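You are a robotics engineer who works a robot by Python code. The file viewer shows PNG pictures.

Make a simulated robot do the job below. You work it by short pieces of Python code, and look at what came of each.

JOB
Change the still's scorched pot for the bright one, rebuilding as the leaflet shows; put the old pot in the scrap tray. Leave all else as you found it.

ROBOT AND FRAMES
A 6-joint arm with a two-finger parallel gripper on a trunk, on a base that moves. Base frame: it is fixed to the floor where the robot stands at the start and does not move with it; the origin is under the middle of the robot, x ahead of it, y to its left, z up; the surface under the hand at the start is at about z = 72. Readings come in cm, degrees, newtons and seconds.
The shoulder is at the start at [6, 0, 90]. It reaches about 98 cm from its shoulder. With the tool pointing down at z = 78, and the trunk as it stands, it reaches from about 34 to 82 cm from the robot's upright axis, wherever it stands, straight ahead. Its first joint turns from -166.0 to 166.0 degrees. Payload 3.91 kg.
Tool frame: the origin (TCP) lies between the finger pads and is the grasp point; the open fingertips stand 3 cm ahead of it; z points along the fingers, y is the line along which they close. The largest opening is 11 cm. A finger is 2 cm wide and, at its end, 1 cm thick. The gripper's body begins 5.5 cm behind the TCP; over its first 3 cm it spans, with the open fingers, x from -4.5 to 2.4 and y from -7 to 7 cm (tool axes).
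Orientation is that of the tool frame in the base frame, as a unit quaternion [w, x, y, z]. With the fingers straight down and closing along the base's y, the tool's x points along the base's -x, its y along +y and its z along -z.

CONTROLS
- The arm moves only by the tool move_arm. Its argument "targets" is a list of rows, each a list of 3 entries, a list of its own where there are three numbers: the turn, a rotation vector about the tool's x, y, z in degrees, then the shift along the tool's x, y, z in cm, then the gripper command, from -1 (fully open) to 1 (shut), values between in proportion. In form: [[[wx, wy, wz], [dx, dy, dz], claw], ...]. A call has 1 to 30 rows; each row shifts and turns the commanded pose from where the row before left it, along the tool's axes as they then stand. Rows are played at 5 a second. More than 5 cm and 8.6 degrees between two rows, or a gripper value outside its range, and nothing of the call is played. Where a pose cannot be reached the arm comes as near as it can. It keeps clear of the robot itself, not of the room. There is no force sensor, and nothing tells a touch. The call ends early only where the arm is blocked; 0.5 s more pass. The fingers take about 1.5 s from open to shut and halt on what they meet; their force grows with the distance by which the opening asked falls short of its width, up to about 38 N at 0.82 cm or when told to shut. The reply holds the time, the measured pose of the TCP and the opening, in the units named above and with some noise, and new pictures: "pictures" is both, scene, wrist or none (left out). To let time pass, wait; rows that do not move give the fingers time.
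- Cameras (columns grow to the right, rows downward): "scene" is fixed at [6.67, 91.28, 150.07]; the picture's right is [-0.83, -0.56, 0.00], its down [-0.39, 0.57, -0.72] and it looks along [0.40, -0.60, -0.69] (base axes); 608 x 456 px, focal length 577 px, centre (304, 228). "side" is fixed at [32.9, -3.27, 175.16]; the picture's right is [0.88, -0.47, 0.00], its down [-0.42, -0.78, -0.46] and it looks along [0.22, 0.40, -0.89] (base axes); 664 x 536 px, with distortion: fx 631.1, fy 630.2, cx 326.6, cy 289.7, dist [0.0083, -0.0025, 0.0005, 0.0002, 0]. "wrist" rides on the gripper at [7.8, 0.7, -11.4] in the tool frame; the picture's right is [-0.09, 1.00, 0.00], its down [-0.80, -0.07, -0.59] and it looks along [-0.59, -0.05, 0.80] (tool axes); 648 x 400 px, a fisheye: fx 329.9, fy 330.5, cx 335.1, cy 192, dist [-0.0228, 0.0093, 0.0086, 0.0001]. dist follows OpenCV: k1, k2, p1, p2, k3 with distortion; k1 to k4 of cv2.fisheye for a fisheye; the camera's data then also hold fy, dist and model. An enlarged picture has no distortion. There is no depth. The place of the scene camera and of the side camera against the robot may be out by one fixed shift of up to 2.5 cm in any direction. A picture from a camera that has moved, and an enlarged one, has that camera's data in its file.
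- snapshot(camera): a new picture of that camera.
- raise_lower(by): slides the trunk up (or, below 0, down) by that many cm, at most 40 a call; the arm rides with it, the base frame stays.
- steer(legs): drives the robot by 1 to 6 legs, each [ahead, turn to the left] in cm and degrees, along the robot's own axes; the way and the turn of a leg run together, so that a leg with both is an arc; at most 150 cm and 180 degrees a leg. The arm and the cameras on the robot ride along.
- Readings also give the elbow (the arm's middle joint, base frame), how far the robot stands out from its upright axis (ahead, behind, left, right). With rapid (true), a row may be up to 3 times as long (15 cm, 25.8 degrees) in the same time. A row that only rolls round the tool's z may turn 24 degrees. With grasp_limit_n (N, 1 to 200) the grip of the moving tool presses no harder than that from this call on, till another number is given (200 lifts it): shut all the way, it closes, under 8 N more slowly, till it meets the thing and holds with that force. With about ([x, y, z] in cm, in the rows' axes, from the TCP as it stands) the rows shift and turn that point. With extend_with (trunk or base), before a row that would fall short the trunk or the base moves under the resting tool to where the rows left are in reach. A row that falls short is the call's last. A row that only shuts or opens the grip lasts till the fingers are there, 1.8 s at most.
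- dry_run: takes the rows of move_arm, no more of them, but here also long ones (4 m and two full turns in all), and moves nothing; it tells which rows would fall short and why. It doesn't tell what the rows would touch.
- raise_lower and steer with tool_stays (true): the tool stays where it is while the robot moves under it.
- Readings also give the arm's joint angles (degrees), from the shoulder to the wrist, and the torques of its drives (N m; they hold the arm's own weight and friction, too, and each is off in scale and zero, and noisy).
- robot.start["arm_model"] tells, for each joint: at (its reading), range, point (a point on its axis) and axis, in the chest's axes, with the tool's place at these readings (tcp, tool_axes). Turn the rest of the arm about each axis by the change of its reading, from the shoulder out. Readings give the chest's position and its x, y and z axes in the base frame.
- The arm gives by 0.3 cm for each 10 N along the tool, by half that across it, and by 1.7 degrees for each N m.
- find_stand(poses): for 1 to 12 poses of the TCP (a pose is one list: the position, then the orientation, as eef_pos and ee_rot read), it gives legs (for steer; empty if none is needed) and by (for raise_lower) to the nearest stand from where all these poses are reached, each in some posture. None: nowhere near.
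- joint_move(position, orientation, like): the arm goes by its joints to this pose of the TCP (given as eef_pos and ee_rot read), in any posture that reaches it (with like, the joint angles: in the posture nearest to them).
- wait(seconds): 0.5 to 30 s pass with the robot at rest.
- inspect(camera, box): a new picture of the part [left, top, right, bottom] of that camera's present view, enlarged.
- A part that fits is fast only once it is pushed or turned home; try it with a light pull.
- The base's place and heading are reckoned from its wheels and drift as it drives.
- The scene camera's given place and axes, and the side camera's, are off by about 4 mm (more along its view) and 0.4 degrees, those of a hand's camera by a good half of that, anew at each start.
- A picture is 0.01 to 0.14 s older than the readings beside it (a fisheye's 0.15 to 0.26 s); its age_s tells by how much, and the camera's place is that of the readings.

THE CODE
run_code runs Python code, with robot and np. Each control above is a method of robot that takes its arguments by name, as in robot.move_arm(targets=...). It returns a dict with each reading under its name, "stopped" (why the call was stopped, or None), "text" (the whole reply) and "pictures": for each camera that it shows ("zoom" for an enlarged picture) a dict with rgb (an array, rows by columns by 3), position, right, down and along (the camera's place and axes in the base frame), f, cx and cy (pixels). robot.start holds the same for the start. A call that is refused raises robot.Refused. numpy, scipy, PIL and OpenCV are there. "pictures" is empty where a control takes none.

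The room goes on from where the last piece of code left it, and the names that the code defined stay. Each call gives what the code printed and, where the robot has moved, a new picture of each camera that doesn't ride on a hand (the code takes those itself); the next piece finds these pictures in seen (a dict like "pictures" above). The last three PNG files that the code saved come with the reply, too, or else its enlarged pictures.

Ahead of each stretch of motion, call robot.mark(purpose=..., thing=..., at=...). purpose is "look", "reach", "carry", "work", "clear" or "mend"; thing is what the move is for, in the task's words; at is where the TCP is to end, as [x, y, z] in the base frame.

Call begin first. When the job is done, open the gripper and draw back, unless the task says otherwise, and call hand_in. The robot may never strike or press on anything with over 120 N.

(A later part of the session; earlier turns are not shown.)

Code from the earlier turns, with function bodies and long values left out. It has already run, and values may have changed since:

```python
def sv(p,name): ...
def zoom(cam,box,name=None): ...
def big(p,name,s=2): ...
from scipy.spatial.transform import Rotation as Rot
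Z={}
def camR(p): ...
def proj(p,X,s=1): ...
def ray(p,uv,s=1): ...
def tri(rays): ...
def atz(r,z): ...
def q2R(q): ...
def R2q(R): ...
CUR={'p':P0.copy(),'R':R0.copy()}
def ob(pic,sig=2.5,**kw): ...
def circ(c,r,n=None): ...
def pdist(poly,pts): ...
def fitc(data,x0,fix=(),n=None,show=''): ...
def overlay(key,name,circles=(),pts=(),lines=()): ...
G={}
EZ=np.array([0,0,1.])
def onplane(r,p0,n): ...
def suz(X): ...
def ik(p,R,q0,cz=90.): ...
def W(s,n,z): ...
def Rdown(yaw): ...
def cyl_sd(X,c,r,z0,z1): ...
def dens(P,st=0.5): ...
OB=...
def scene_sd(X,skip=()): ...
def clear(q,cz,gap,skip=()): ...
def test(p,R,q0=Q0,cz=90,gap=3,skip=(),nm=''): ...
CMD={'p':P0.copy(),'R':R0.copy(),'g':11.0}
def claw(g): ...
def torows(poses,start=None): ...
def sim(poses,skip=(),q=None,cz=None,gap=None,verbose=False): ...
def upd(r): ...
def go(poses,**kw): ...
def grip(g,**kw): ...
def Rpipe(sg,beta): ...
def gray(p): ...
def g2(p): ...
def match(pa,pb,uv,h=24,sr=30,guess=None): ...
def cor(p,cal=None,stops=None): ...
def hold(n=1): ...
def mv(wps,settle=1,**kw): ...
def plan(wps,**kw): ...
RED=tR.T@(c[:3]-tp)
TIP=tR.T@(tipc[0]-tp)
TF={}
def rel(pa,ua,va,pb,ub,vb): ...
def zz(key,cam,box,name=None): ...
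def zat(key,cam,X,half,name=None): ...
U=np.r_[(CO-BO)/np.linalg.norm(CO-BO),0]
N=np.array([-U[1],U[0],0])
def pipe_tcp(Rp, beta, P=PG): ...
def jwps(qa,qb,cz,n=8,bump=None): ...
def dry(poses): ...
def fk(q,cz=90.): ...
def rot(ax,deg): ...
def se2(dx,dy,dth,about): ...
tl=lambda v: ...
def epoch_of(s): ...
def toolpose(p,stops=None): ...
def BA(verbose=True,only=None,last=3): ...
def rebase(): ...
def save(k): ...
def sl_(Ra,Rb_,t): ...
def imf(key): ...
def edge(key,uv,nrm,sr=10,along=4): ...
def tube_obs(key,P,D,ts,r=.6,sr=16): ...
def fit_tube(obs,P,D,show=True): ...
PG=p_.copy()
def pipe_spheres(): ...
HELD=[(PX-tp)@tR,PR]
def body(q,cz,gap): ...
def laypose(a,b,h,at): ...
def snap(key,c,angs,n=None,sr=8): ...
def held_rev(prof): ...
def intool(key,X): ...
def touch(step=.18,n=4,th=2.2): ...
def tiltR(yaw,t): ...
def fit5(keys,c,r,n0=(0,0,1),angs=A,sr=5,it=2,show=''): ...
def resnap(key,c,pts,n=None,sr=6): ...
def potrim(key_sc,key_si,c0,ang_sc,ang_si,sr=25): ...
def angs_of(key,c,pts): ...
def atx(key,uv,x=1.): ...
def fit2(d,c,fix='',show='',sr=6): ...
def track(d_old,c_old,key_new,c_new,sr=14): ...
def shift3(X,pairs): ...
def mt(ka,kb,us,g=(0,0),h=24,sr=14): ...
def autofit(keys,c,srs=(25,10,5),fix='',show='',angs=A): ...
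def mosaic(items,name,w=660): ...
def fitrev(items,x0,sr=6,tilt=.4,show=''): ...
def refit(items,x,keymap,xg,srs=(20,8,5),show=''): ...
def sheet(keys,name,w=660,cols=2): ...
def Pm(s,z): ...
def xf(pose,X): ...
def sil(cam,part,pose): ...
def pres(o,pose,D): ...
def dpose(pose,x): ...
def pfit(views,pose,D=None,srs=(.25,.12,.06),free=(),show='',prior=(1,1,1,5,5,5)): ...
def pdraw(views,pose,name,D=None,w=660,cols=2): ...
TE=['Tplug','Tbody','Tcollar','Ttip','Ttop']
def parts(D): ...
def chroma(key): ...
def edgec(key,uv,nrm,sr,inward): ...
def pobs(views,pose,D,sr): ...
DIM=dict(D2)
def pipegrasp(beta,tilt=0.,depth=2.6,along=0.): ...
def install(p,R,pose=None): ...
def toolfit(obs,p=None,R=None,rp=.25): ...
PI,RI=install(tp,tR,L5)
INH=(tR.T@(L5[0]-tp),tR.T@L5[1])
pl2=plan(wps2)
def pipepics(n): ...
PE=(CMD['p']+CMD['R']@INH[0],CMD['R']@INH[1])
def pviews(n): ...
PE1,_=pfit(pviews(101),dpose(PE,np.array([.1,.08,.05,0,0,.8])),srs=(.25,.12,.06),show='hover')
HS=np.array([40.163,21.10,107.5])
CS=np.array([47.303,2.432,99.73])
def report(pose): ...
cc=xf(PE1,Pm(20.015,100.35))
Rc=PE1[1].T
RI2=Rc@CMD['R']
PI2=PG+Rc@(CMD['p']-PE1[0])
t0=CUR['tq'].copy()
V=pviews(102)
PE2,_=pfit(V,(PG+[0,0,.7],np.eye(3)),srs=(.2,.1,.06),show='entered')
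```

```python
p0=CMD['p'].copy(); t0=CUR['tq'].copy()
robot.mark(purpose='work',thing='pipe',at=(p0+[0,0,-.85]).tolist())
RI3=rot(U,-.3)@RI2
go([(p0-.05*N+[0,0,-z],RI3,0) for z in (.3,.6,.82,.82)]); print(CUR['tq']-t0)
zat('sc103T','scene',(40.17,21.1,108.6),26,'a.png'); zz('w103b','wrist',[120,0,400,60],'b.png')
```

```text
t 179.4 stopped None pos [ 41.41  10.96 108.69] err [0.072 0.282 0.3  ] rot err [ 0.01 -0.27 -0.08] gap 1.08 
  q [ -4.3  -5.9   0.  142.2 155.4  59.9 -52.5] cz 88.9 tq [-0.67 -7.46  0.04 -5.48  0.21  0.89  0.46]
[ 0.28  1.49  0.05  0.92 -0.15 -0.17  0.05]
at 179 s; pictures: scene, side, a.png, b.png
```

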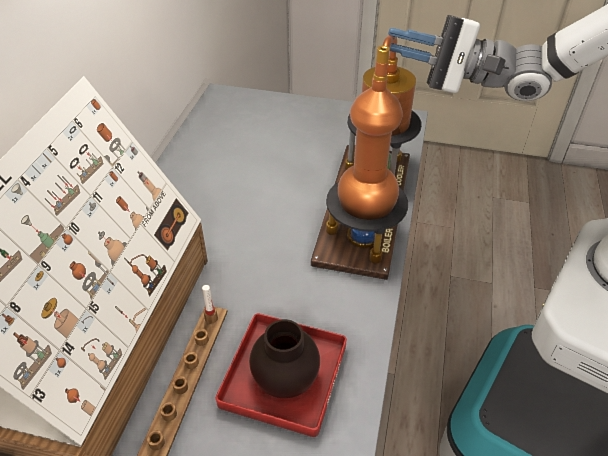

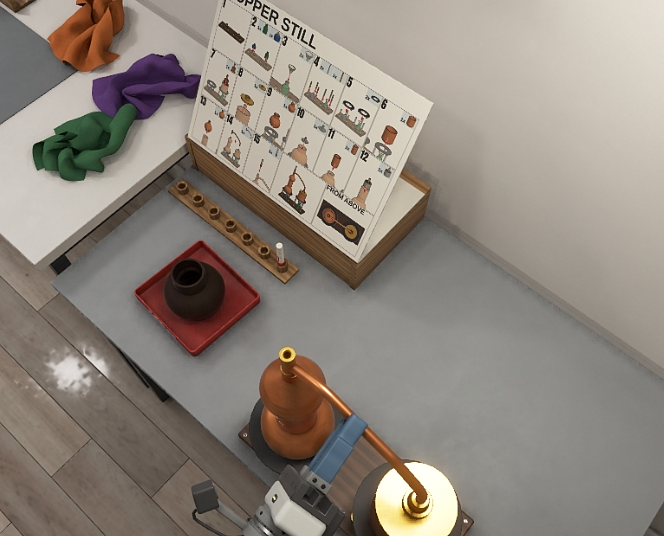

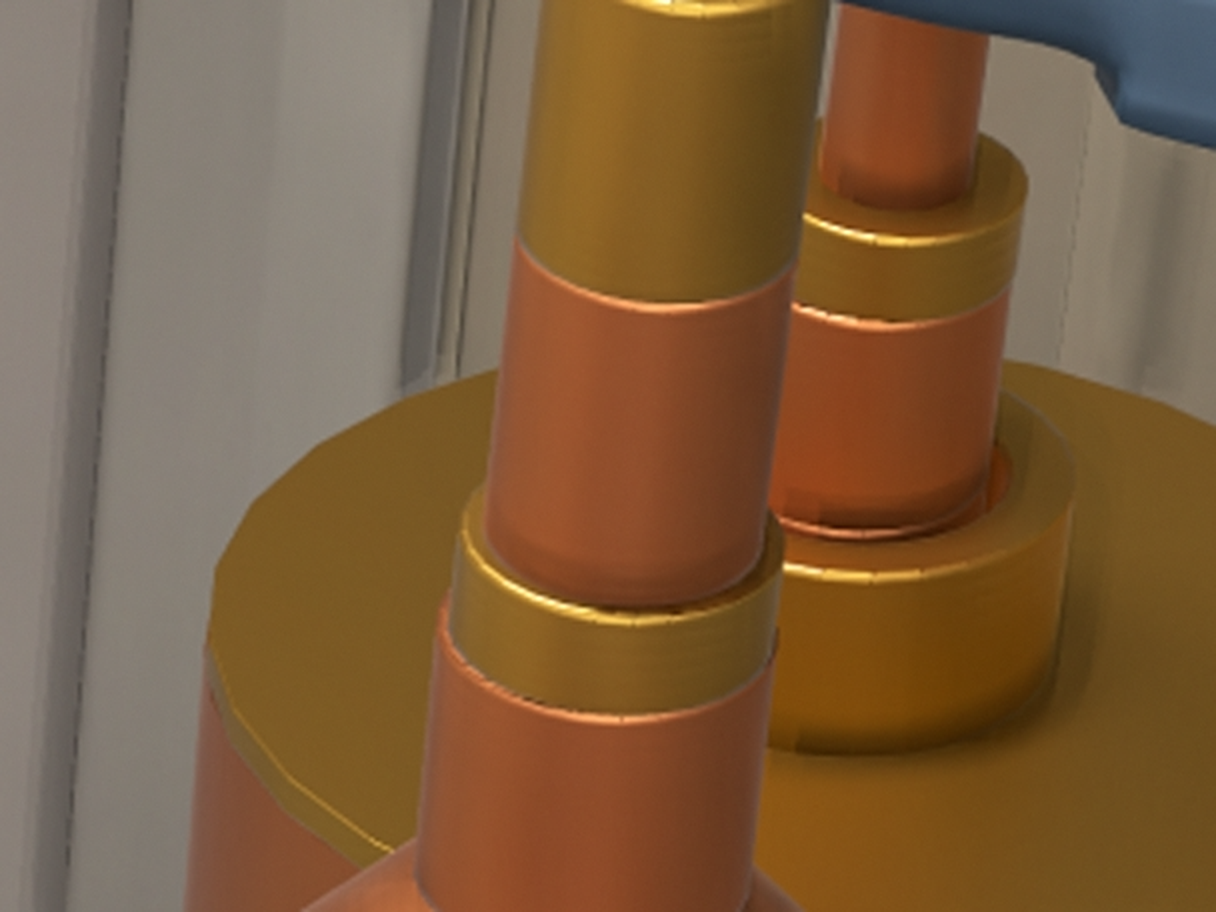

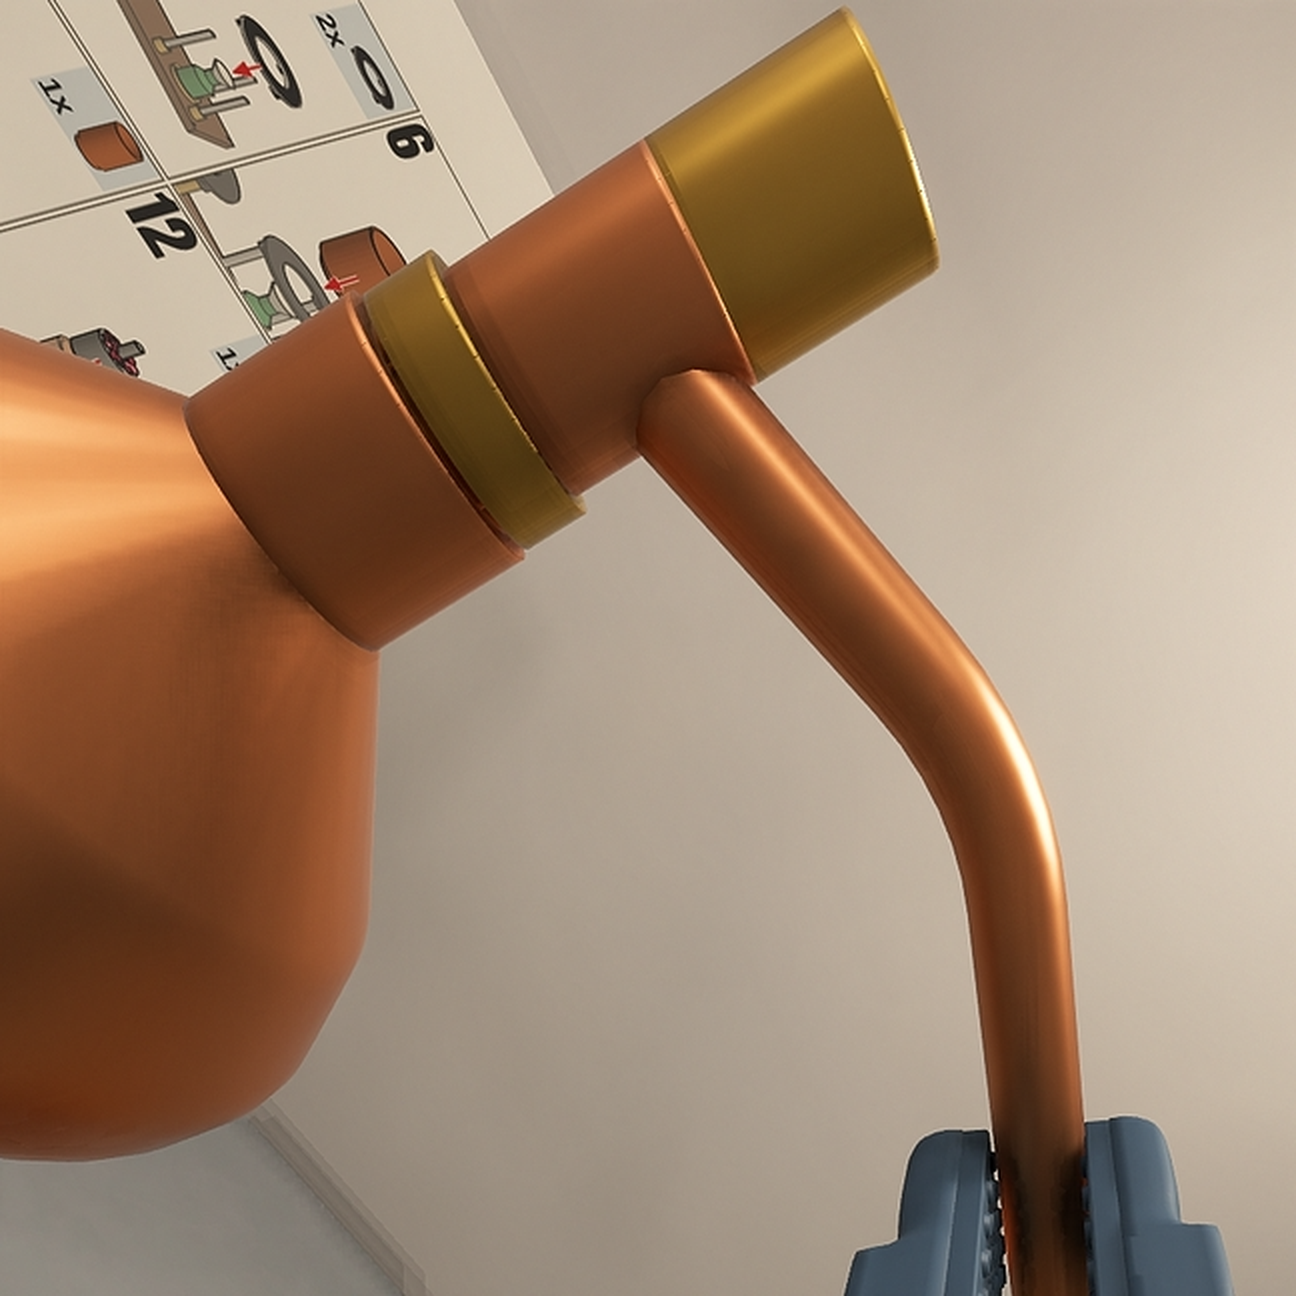

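```python
t0=CUR['tq'].copy()
ax=np.cross(EZ,-U)  # turning about this lowers the head end
RI4=rot(ax,.25)@RI3; print((rot(ax,.25)@(-10*U))[2])
go([(CMD['p']+[0,0,-.13],RI4,0)]*2); print(CUR['tq']-t0); save('pipe_on2')
zat('sc104T','scene',(40.17,21.1,108.6),26,'a.png'); zz('w104b','wrist',[120,0,400,60],'b.png')
```

```text
-0.0436330928474657
t 180.0 stopped None pos [ 41.41  10.95 108.69] err [0.072 0.272 0.43 ] rot err [ 0.3   0.09 -0.14] gap 1.08 
  q [ -4.3  -5.9   0.  142.1 155.2  59.7 -52.3] cz 88.9 tq [-0.56 -4.17 -0.2  -4.08 -0.17  0.29  0.37]
[ 0.11  3.29 -0.24  1.4  -0.38 -0.6  -0.09]
at 180 s; pictures: scene, side, a.png, b.png
```

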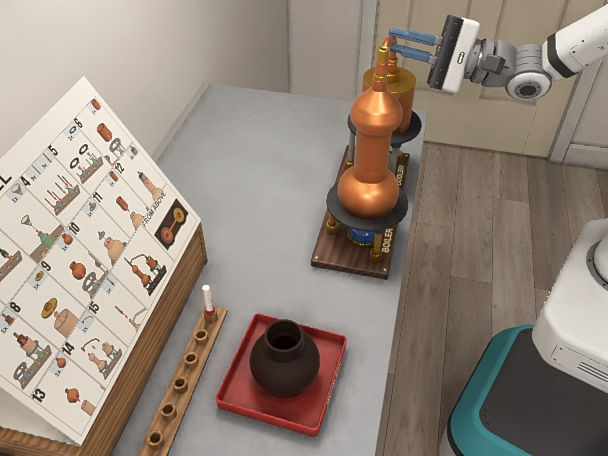

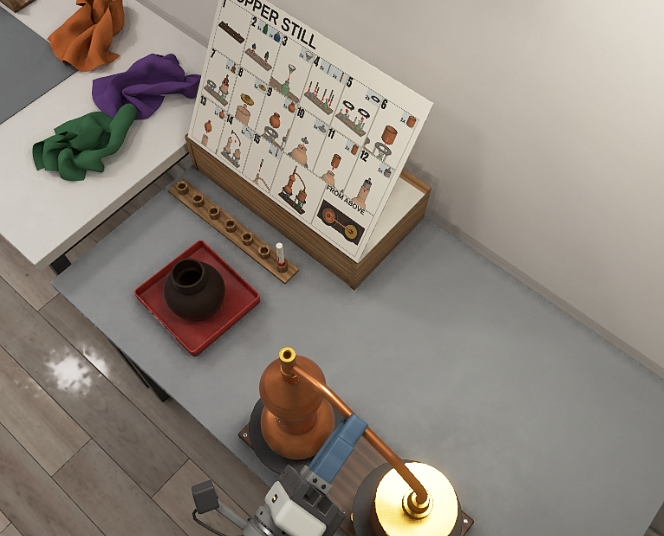

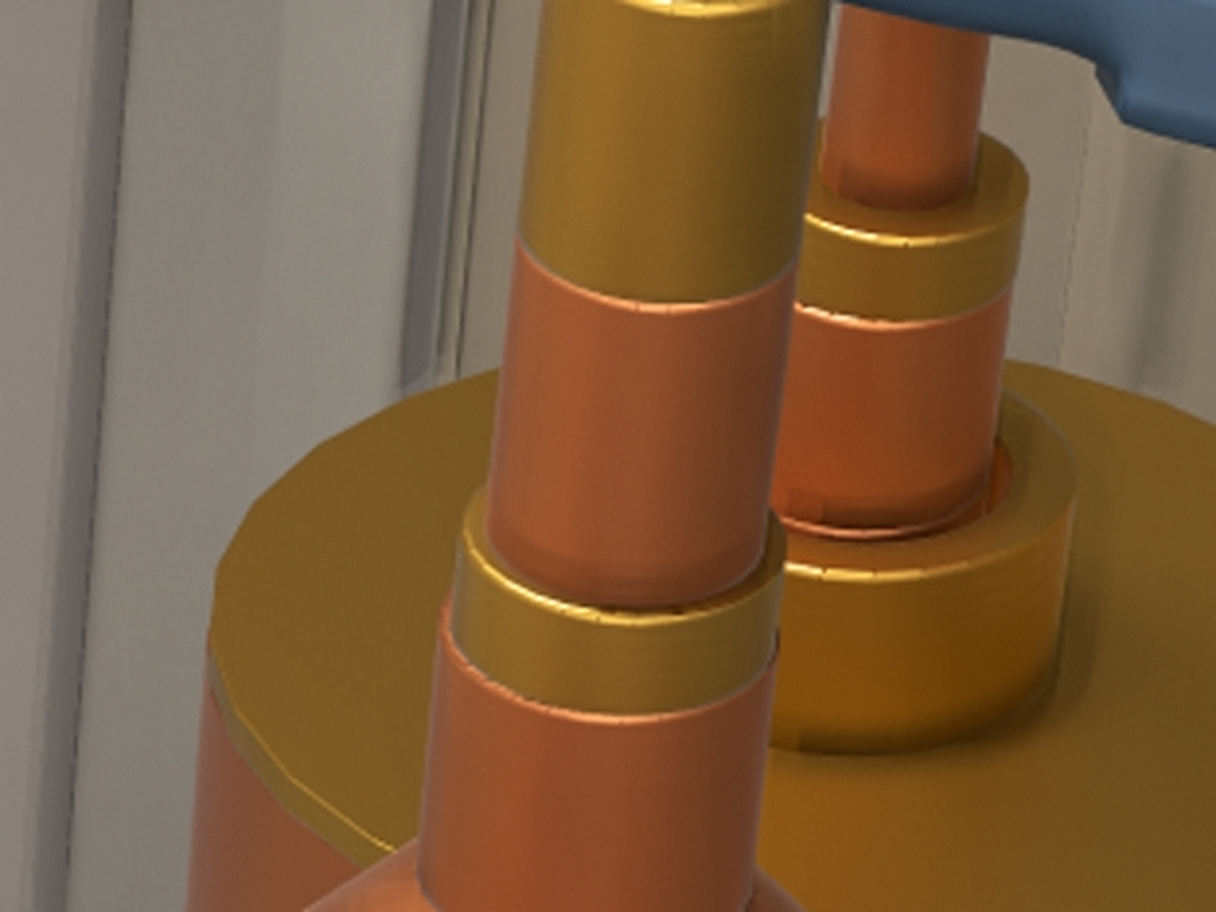

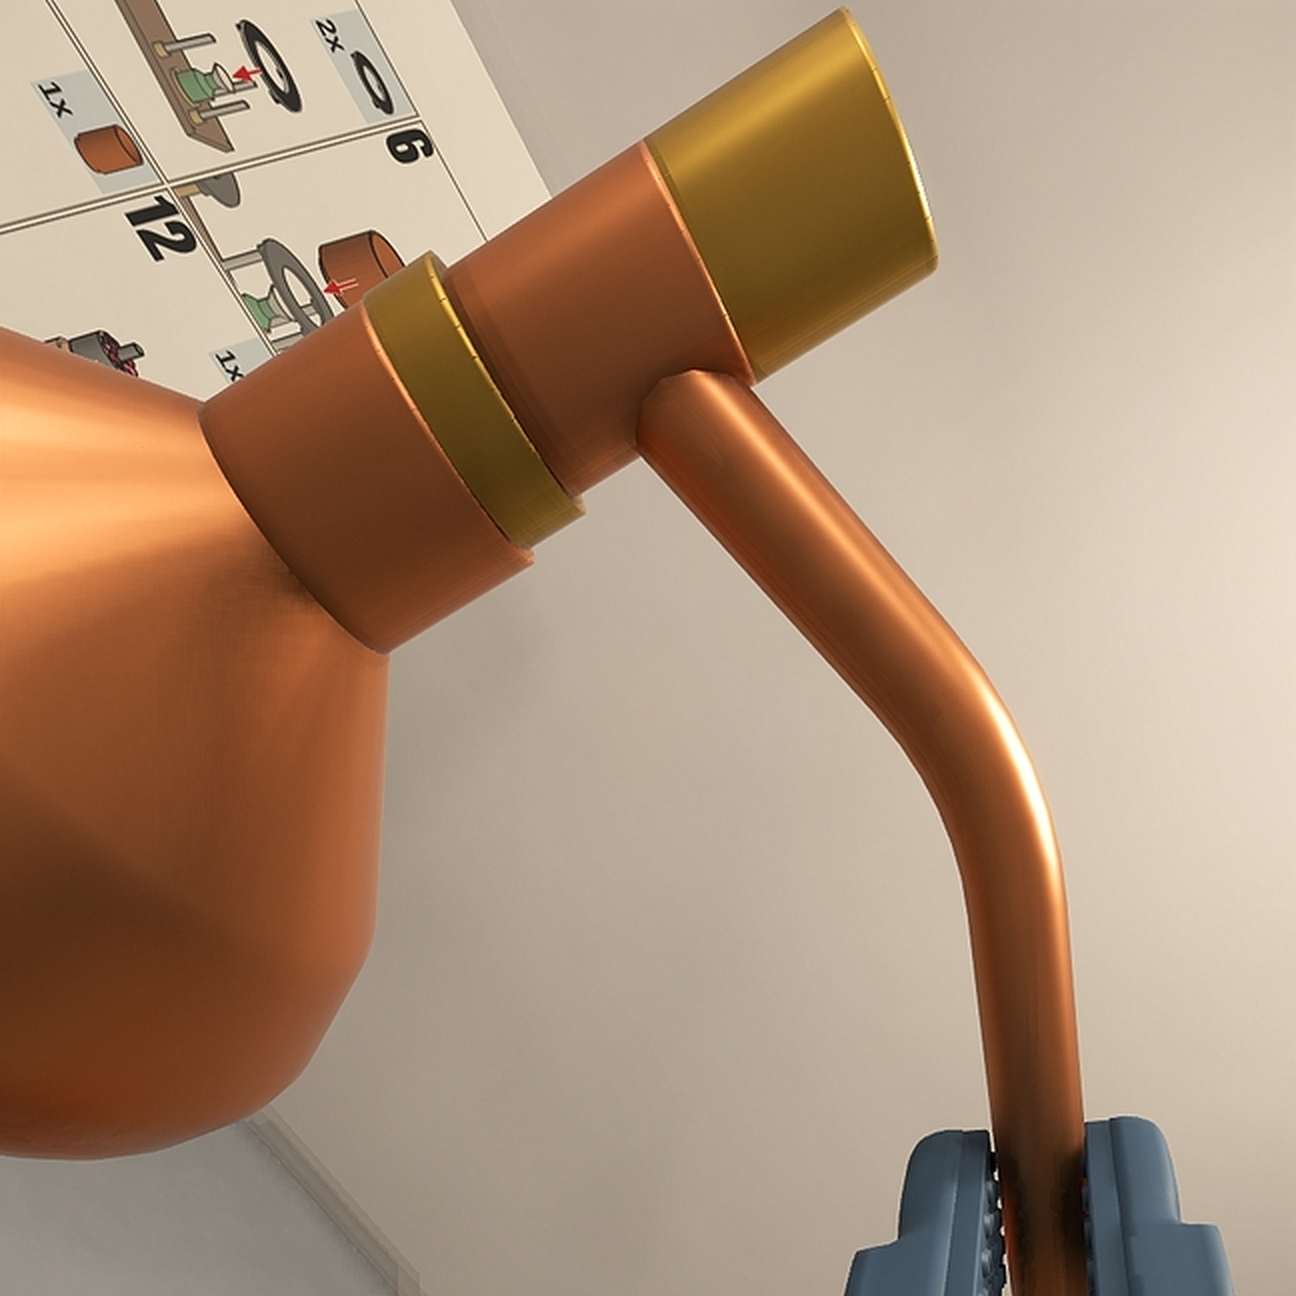

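```python
HELD.clear(); OB['pipe']='pipe'
zat('si105','side',(51.97,51.75,77.5),30,'a.png'); zat('sc105','scene',(51.97,51.75,77.5),38,'b.png')
print(G['red_top'],TF if 'TF' in globals() else None,RED,TIP)
RT=tiltR(27,20); PTH=np.array([51.97,51.75,78.5])-1.0*RT[:,2]
p0=CMD['p'].copy(); R0_=CMD['R'].copy()
wps=[dict(p=p0-2.9*N,R=R0_,g=3.0,v=1.5,b=1),dict(p=p0-3.6*N-1.5*U+[0,0,8],R=sl_(R0_,RT,.05),v=3,b=3),dict(p=W(-8,-3,122),R=sl_(R0_,RT,.55),v=4,b=6),dict(p=W(-22,9,108),R=sl_(R0_,RT,.9),v=4,b=8),dict(p=PTH+[0,0,6]-4*RT[:,2],R=RT,v=4,b=4),dict(p=PTH+[0,0,1]-2.5*RT[:,2],R=RT,v=2)]
pl=plan(wps,start=dict(CMD,g=3.0)); sim(pl,verbose=True); print(dry(pl))
```

```text
[ 40.375  21.148 112.9     0.79 ] {} [-0.129 -0.006  4.685] [-0.104 -0.008  7.043]
0 [ 40.5  10.4 108.3] [ -3.  -7.   0. 144. 154.  61. -52.] [(1.1, 'pipe', 'finger'), (5.0, 'head', 'finger')]
1 [ 39.2   9.9 108.3] [ -2.  -9.   0. 146. 153.  61. -51.] [(1.9, 'pipe', 'finger'), (5.2, 'head', 'finger')]
2 [ 38.5   9.8 109.4] [ -1. -11.   0. 145. 151.  59. -50.] [(2.0, 'pipe', 'finger'), (5.9, 'head', 'finger')]
3 [ 38.1  10.2 112. ] [ -1. -15.   0. 143. 147.  53. -46.] [(2.2, 'pipe', 'finger'), (7.5, 'head', 'finger')]
4 [ 37.6  10.8 114.7] [ -1. -18.   0. 140. 141.  47. -42.] [(3.5, 'pipe', 'finger'), (8.7, 'head', 'finger')]
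5 [ 37.3  11.9 116.3] [ -2. -20.   0. 137. 134.  44. -38.] [(4.3, 'pipe', 'finger'), (8.9, 'head', 'finger')]
6 [ 37.   13.5 117.2] [ -3. -21.   0. 134. 126.  40. -35.] [(4.6, 'pipe', 'finger'), (8.7, 'head', 'finger')]
7 [ 36.6  15.4 117.8] [ -5. -21.   0. 131. 116.  37. -30.] [(4.3, 'pipe', 'finger'), (8.5, 'head', 'finger')]
8 [ 36.3  17.3 118.5] [ -8. -21.   0. 128. 105.  35. -24.] [(4.1, 'pipe', 'finger'), (8.6, 'head', 'finger')]
9 [ 36.   19.2 119.1] [-11. -20.   0. 124.  92.  33. -16.] [(4.3, 'pipe', 'finger'), (8.9, 'head', 'finger')]
10 [ 35.6  21.1 119.8] [-14. -19.   0. 119.  78.  32.  -7.] [(4.9, 'pipe', 'finger'), (9.6, 'head', 'finger')]
11 [ 35.3  22.9 120.4] [-17. -18.   0. 115.  64.  33.   2.] [(5.8, 'pipe', 'finger'), (10.3, 'head', 'finger')]
12 [ 35.2  24.8 120.7] [-20. -16.   0. 111.  53.  35.   9.] [(6.7, 'pipe', 'finger'), (11.0, 'head', 'finger')]
13 [ 35.1  26.5 120.7] [-23. -14.   0. 107.  43.  37.  15.] [(7.6, 'pipe', 'finger'), (11.5, 'head', 'finger')]
14 [ 35.3  28.4 120.3] [-26. -12.   0. 103.  35.  39.  19.] [(8.4, 'pipe', 'body'), (11.9, 'head', 'finger')]
15 [ 35.8  31.  119.1] [-30.  -7.   0.  99.  26.  42.  23.] [(7.7, 'pipe', 'body'), (12.0, 'head', 'body')]
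16 [ 36.8  33.9 116.9] [-34.  -2.   0.  95.  19.  44.  25.] [(6.8, 'pipe', 'body'), (10.8, 'head', 'body')]
17 [ 37.8  36.7 114.6] [-37.   3.   0.  91.  13.  47.  26.] [(7.0, 'pipe', 'body'), (10.3, 'head', 'body')]
18 [ 38.8  39.5 112.3] [-40.   8.   0.  86.   8.  50.  27.] [(8.7, 'pipe', 'body'), (10.8, 'head', 'body')]
19 [ 39.9  42.  109.9] [-42.  14.   0.  81.   3.  53.  26.] [(10.3, 'pipe', 'body'), (11.4, 'head', 'body')]
20 [ 41.2  44.1 107.3] [-44.  19.   0.  77.   0.  56.  26.] [(11.8, 'head', 'body'), (11.9, 'pipe', 'body')]
21 [ 42.7  45.8 104.3] [-44.  24.   0.  74.  -2.  57.  25.] [(12.5, 'head', 'body'), (13.8, 'pipe', 'body')]
22 [ 44.3  47.1 101.1] [-44.  29.   0.  71.  -3.  57.  24.] [(13.0, 'pipe', 'fore'), (13.2, 'head', 'body')]
23 [46.  48.2 97.8] [-44.  33.   0.  68.  -4.  56.  23.] [(11.8, 'pipe', 'fore'), (14.0, 'head', 'body')]
24 [47.7 49.3 94.4] [-44.  38.   0.  65.  -5.  56.  22.] [(10.9, 'pipe', 'fore'), (11.0, 'thermo', 'finger')]
25 [49.3 50.3 91.3] [-44.  43.   0.  61.  -6.  56.  21.] [(7.6, 'thermo', 'finger'), (8.1, 'leaflet', 'finger')]
26 [50.1 50.8 89.1] [-44.  45.   0.  60.  -7.  56.  20.] [(5.2, 'thermo', 'finger'), (6.2, 'leaflet', 'finger')]
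27 [50.5 51.  87.2] [-44.  47.   0.  60.  -7.  54.  21.] [(3.4, 'thermo', 'finger'), (4.9, 'leaflet', 'finger')]
28 [50.7 51.1 85.3] [-44.  48.   0.  61.  -7.  52.  21.] [(1.6, 'thermo', 'finger'), (4.2, 'leaflet', 'finger')]
29 [50.8 51.2 83.5] [-44.  49.   0.  61.  -8.  51.  21.] [(0.4, 'thermo', 'finger'), (4.1, 'leaflet', 'finger')]
30 [50.9 51.2 82.8] [-44.  50.   0.  62.  -8.  50.  21.] [(0.3, 'thermo', 'finger'), (4.0, 'leaflet', 'finger')]
31 rows; q min [-44. -21.   0.  60.  -8.  32. -52.] max [ -1.  50.   0. 146. 155.  61.  27.] max dq [ 4.  6.  0.  5. 14.  6.  9.] end [-44.  50.   0.  62.  -8.  50.  21.]
   [(0.3, 'thermo', 'finger', 30), (1.1, 'pipe', 'finger', 0), (4.0, 'leaflet', 'finger', 30), (5.0, 'head', 'finger', 0), (6.6, 'cooler', 'body', 0)]
every row is in reach
at 180 s; pictures: scene, side, a.png, b.png
```

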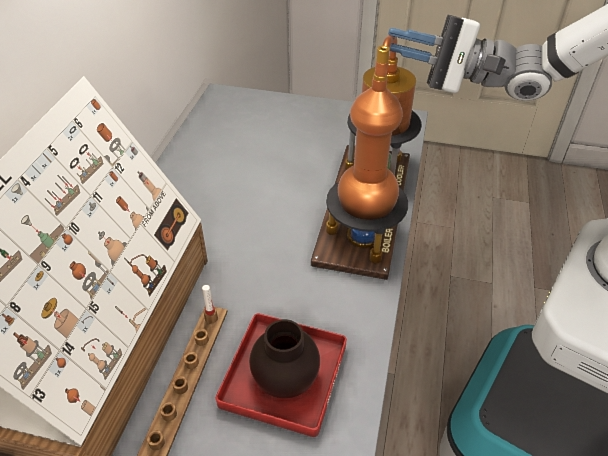

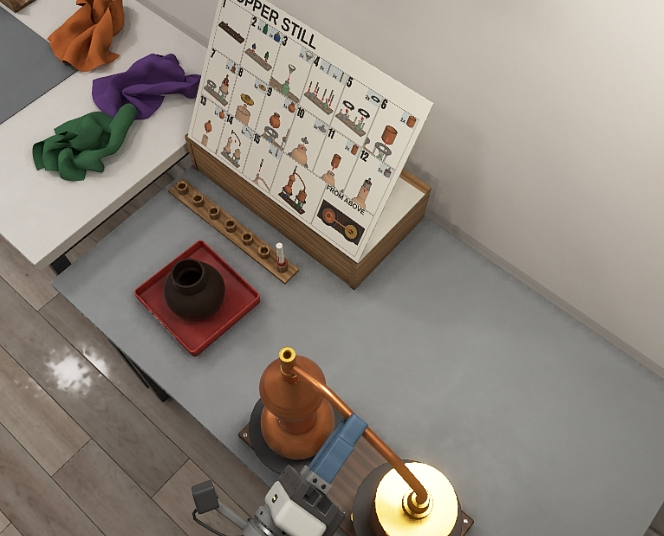

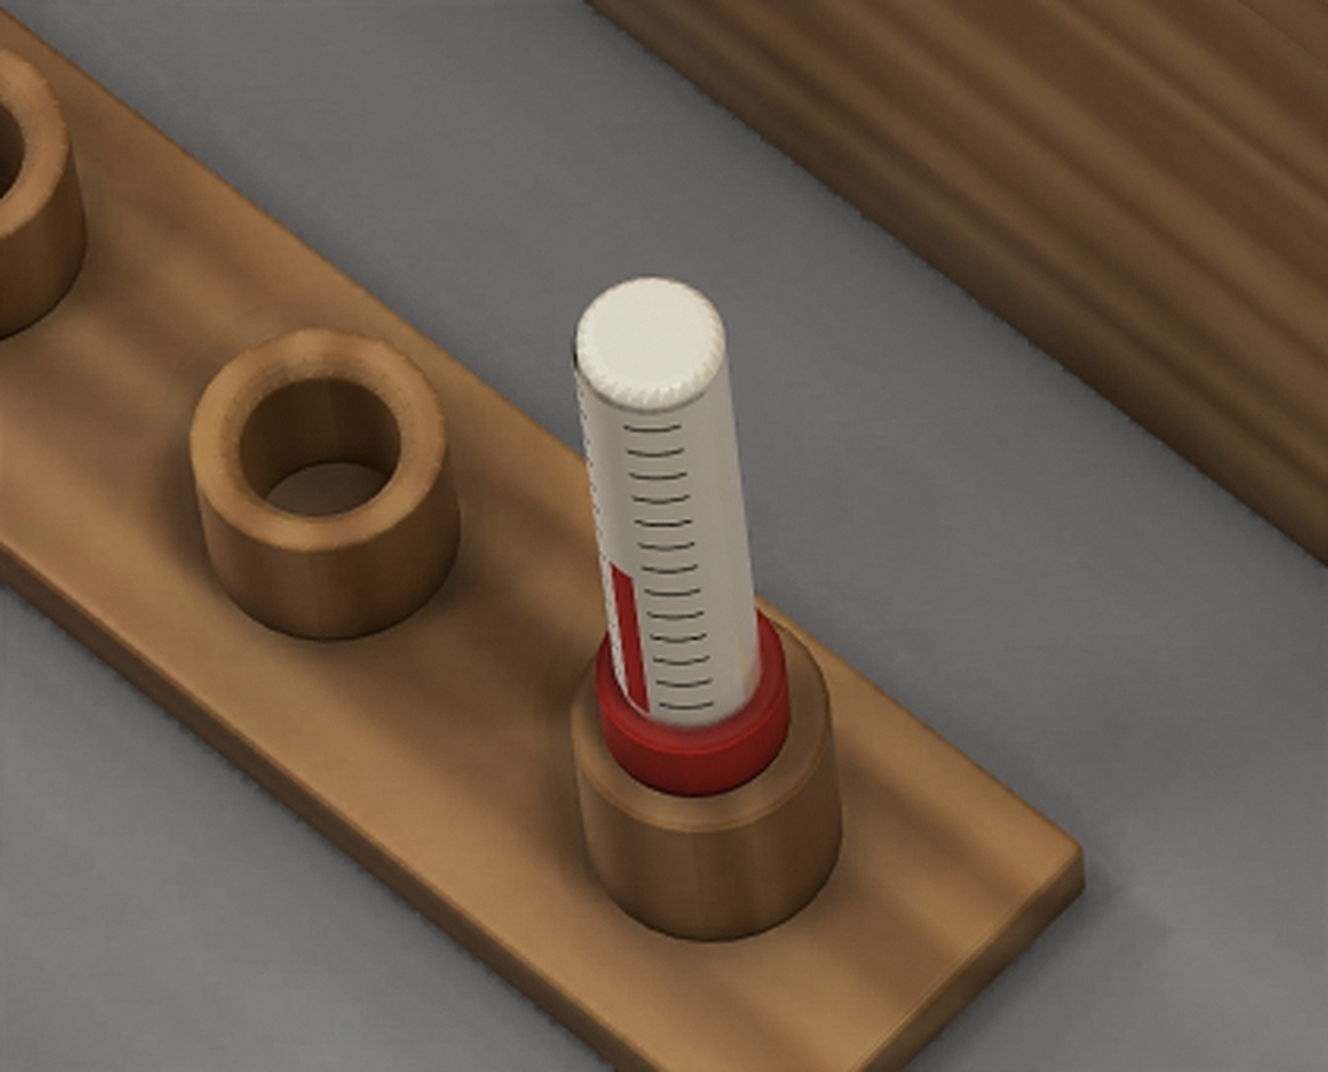

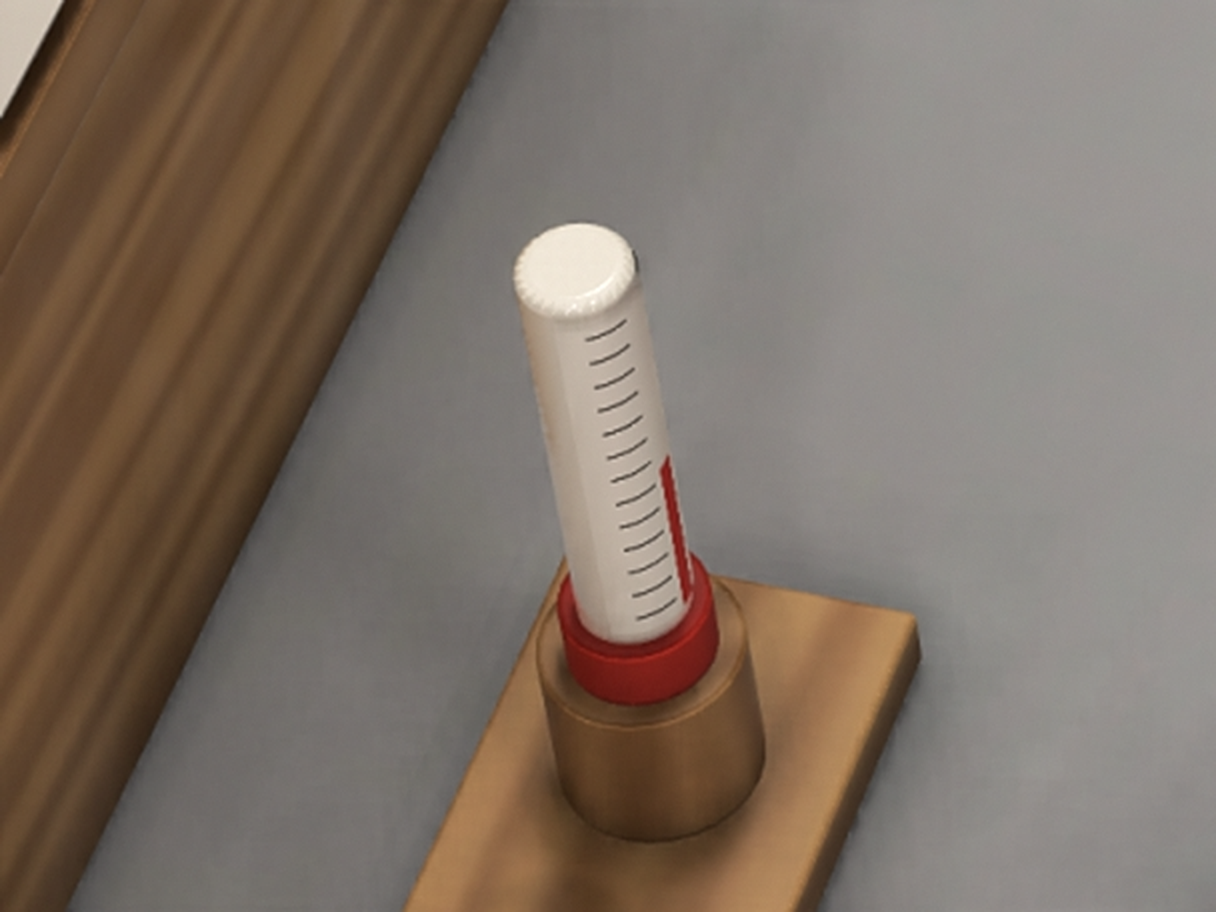

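```python
top={'si105':[(577,345),(588,308),(615,285),(651,278),(688,286),(714,308),(725,342)],'sc105':[(514,277),(521,252),(545,231),(578,223),(610,229),(630,246),(636,265)]}
tt=fit2(top,[51.97,51.75,80.7,.6],show='rod top')
col={'si105':[(603,730),(615,760),(645,786),(692,797),(740,786),(773,760),(789,720)],'sc105':[(566,660),(580,685),(605,700),(637,705),(675,695),(705,672),(718,640)]}
cb=fit2(col,[51.97,51.75,74.63,.8],show='collar bottom')
THC=cb[:3]+(tt[:3]-cb[:3])*(78.5-cb[2])/(tt[2]-cb[2]); print(THC)
PTH=THC-1.0*RT[:,2]
wps=[dict(p=p0-2.6*N,R=R0_,g=3.0,v=1.5,b=.9),dict(p=p0-3.4*N-1.5*U+[0,0,8],R=sl_(R0_,RT,.06),v=3,b=3),dict(p=W(-8,-3.5,122.5),R=sl_(R0_,RT,.55),v=4,b=6),dict(p=W(-22,9,108),R=sl_(R0_,RT,.9),v=4,b=8),dict(p=PTH+[0,0,6]-4*RT[:,2],R=RT,g=3.2,v=4,b=4),dict(p=PTH+[0,0,1.5]-3*RT[:,2],R=RT,v=2)]
pl=plan(wps,start=dict(CMD,g=3.0)); sim(pl); dr=dry(pl); print(dr)
if 'every row' in dr:
    robot.mark(purpose='clear',thing='pipe',at=(p0-3*N+[0,0,4]).tolist())
    go([(p0,R0_,3.0)]+pl[:4])
    zat('sc106T','scene',(40.17,21.1,108.6),30,'c.png')
```

```text
rod top raw [51.955 51.784 80.702  0.599] rms px 0.6
rod top [51.959 51.787 80.687  0.594] rms px 0.5
collar bottom raw [51.954 51.774 74.619  0.796] rms px 0.6
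collar bottom [51.956 51.772 74.6    0.8  ] rms px 0.3
[51.958 51.782 78.5  ]
30 rows; q min [-44. -21.   0.  59.  -8.  33. -52.] max [ -1.  49.   0. 145. 155.  61.  27.] max dq [ 4.  6.  0.  5. 14.  6.  9.] end [-44.  49.   0.  62.  -8.  51.  21.]
   [(0.5, 'thermo', 'finger', 29), (1.1, 'pipe', 'finger', 0), (4.2, 'leaflet', 'finger', 28), (5.0, 'head', 'finger', 0), (6.6, 'cooler', 'body', 0)]
every row is in reach
t 181.9 stopped None pos [ 38.49  10.64 112.62] err [ 0.281  0.279 -0.01 ] rot err [-0.2  -0.17  0.26] gap 2.98 
  q [ -1.9 -15.2   0.  141.5 145.2  51.3 -45.6] cz 88.89 tq [-0.81 -4.42 -0.04 -6.56  0.39  0.98  0.44]
at 182 s; pictures: scene, side, c.png
```

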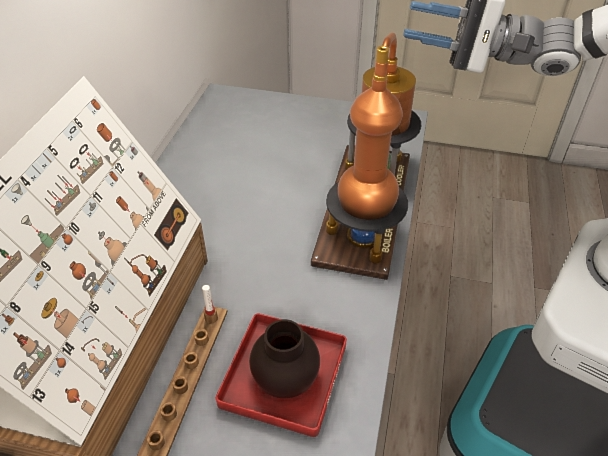

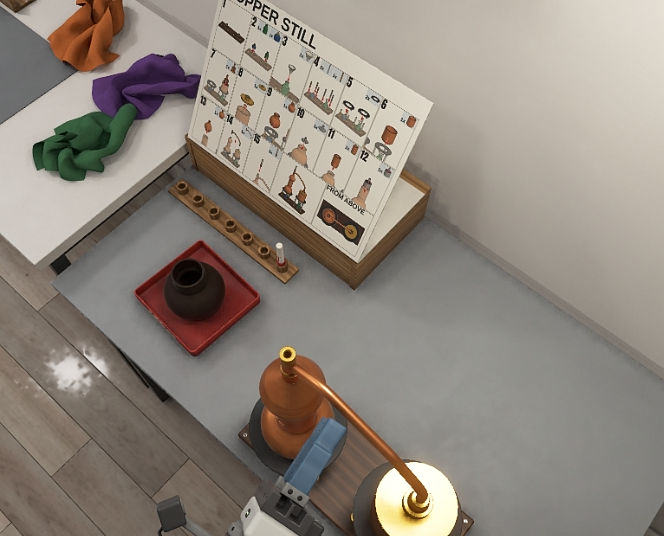

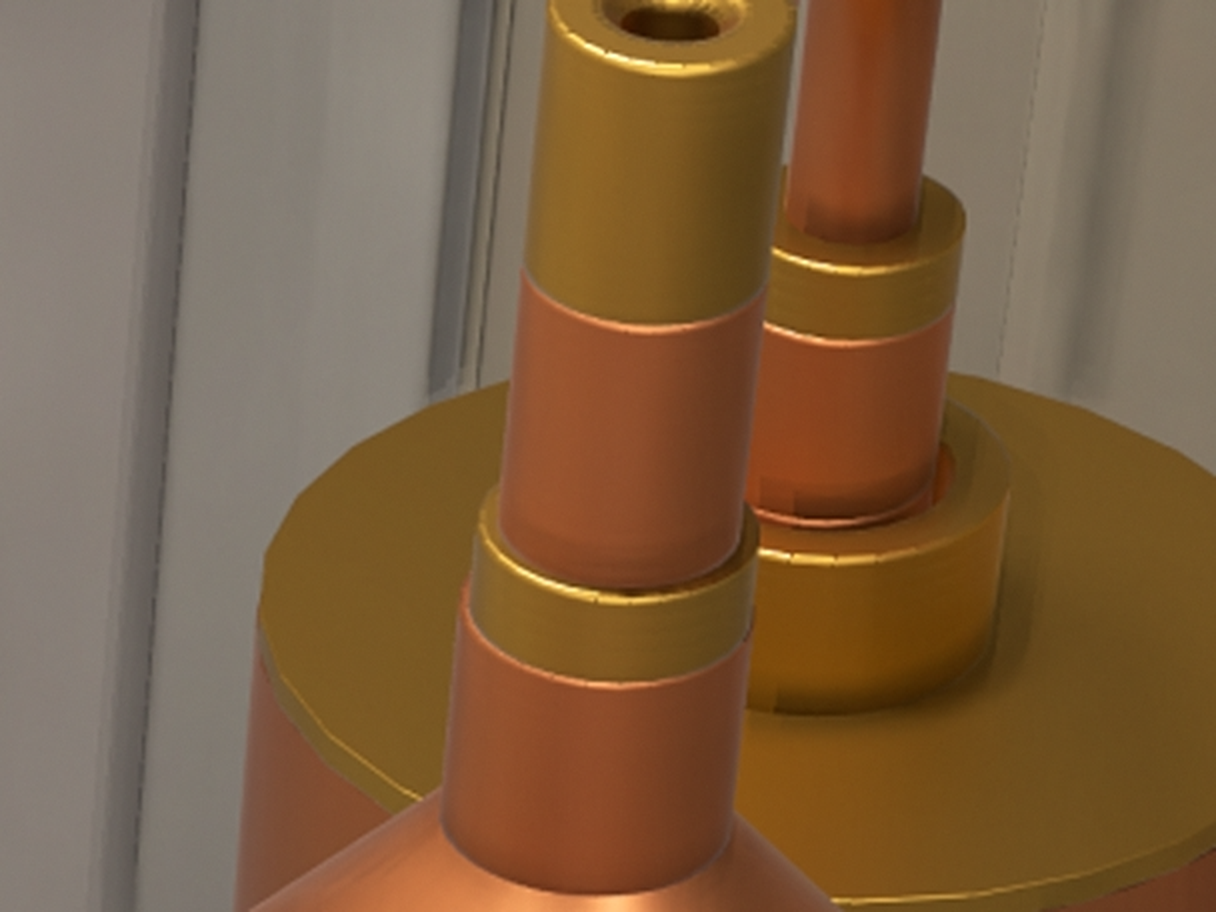

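```python
import inspect as _i
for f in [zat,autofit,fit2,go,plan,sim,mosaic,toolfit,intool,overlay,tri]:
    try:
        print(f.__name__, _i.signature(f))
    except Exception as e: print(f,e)
print(CUR.keys()); print(CMD)
print(len(pl)); 
for p,R,g in pl: print(np.round(p,2), np.round(R[:,2],2), g)
zat('bs','scene',np.array([40.17,21.1,111.8]),3,'bs.png')
zat('bd','side',np.array([40.17,21.1,111.8]),3,'bd.png')
```

```text
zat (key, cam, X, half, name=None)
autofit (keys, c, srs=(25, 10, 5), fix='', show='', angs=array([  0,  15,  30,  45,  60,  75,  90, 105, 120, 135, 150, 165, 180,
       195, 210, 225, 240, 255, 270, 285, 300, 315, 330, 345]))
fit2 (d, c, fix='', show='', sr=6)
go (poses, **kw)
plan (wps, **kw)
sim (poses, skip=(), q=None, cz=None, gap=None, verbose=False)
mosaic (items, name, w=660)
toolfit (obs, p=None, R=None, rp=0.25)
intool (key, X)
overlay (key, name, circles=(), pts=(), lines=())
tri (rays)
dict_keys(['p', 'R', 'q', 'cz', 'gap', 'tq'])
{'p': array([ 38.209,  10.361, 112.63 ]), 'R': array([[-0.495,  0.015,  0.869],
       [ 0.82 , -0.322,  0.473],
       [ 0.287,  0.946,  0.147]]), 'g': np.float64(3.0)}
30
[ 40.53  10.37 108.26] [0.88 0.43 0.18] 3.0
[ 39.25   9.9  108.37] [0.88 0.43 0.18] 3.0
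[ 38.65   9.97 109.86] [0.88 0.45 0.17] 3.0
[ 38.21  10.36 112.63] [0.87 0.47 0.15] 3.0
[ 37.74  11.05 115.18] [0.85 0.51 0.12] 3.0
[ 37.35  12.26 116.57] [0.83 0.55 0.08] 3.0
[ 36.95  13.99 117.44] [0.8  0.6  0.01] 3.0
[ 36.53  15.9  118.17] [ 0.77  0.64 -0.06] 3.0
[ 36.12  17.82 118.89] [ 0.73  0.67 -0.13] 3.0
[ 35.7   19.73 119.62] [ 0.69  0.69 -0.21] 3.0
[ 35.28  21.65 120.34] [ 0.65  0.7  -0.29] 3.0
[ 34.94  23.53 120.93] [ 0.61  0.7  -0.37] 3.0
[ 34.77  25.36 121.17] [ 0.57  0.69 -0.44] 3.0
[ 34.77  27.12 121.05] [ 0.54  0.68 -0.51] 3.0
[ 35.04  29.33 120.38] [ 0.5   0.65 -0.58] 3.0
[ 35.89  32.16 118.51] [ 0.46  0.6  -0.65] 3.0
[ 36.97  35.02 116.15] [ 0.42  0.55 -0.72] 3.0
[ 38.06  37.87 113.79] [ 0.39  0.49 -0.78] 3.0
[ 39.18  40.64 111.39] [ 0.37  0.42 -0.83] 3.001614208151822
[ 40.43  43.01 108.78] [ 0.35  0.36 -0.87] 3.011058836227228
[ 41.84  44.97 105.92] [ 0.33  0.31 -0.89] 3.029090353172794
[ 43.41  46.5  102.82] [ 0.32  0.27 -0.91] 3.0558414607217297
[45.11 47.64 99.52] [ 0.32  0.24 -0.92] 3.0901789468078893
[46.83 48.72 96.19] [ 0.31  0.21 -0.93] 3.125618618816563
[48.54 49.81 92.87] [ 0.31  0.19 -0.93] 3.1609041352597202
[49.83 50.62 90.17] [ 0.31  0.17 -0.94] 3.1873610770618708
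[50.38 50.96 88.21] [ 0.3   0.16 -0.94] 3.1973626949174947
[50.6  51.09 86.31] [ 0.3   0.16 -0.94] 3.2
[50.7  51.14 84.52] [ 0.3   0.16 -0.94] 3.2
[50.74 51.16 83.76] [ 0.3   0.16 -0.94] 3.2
at 182 s; pictures: bs.png, bd.png
```

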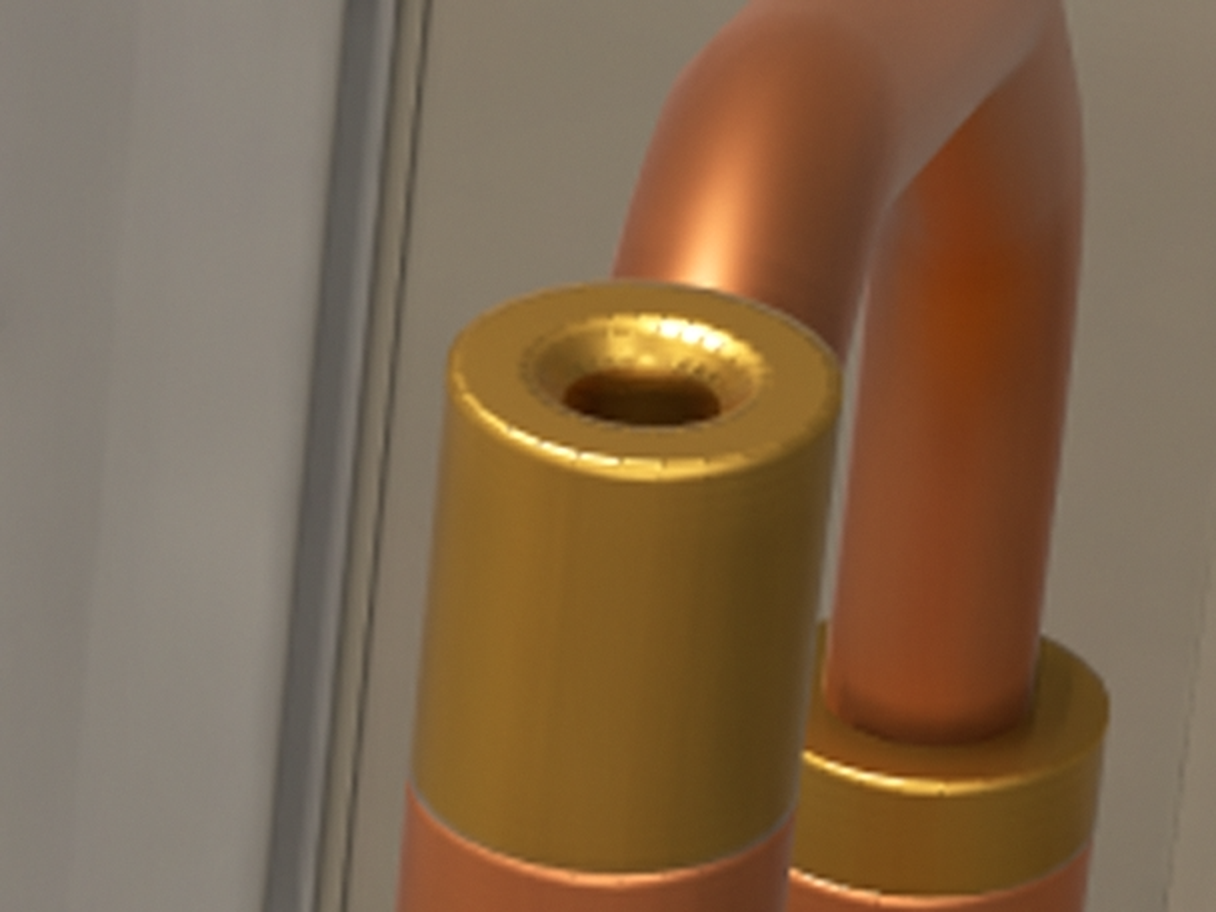

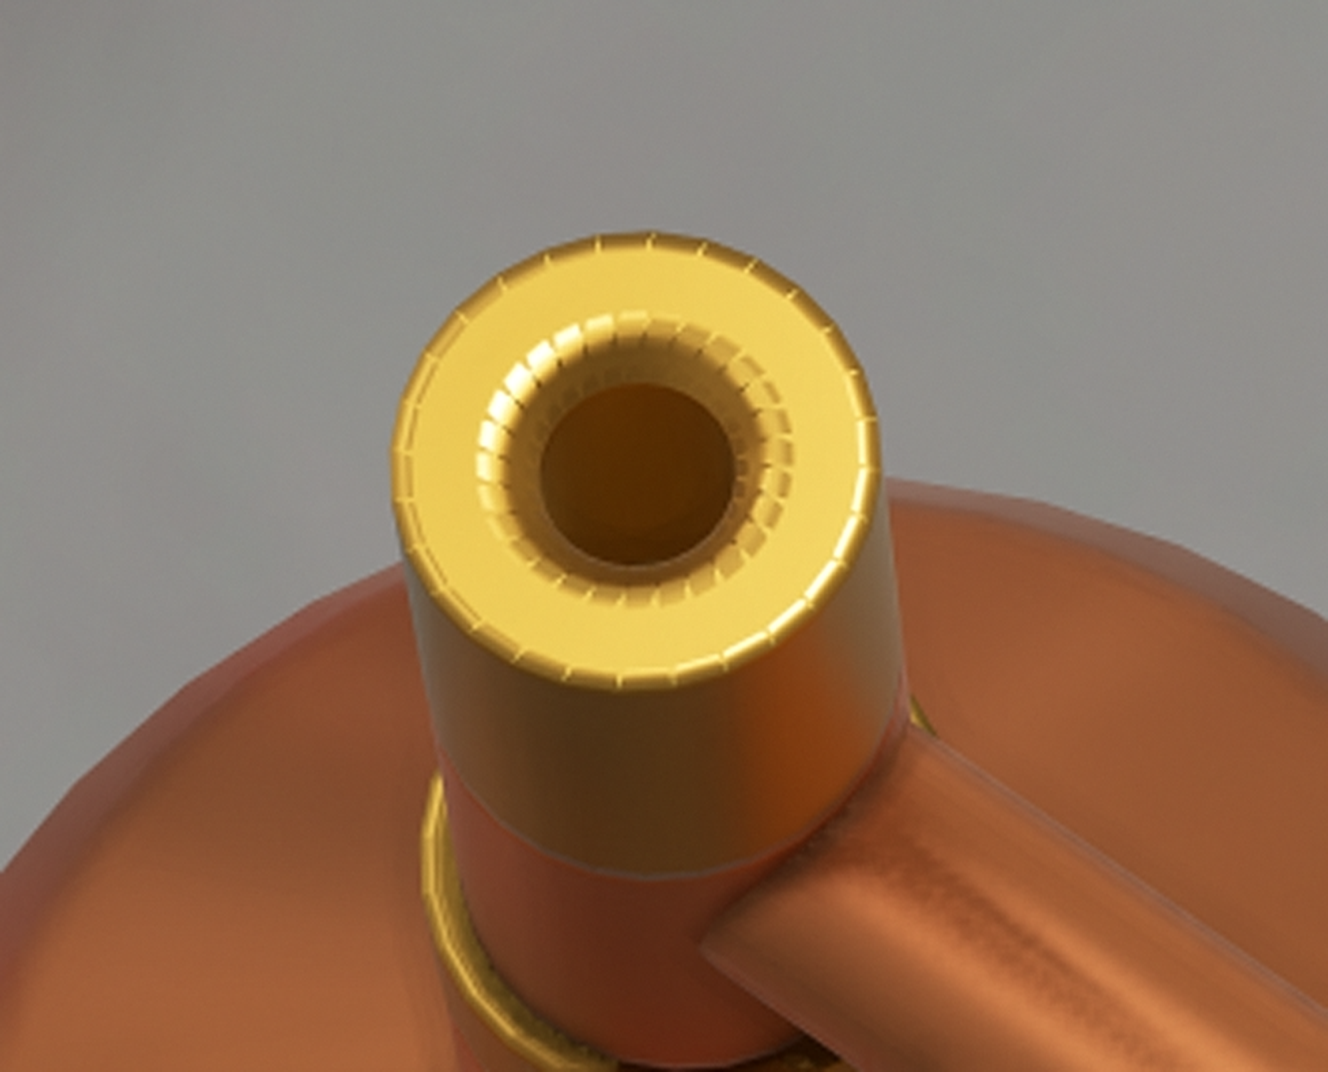

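```python
X,e=tri([ray(cor(Z['bs']),(646,372),2),ray(cor(Z['bd']),(635,457),2)]); print(X,e)
BH0=autofit(['bs','bd'],[X[0],X[1],X[2],0.87],srs=(14,8,5),show='brass')
mosaic([('bs',[BH0,[BH0[0],BH0[1],BH0[2]-2.0,0.88]]),('bd',[BH0,[BH0[0],BH0[1],BH0[2]-2.0,0.88]])],'m.png')
```

```text
[ 40.107  21.164 112.321] [0.010622189551273984, 0.010622189551276761]
brass [ 40.116  21.174 112.339   0.87 ] median px 1.4 rms 2.0
at 182 s; pictures: m.png
```

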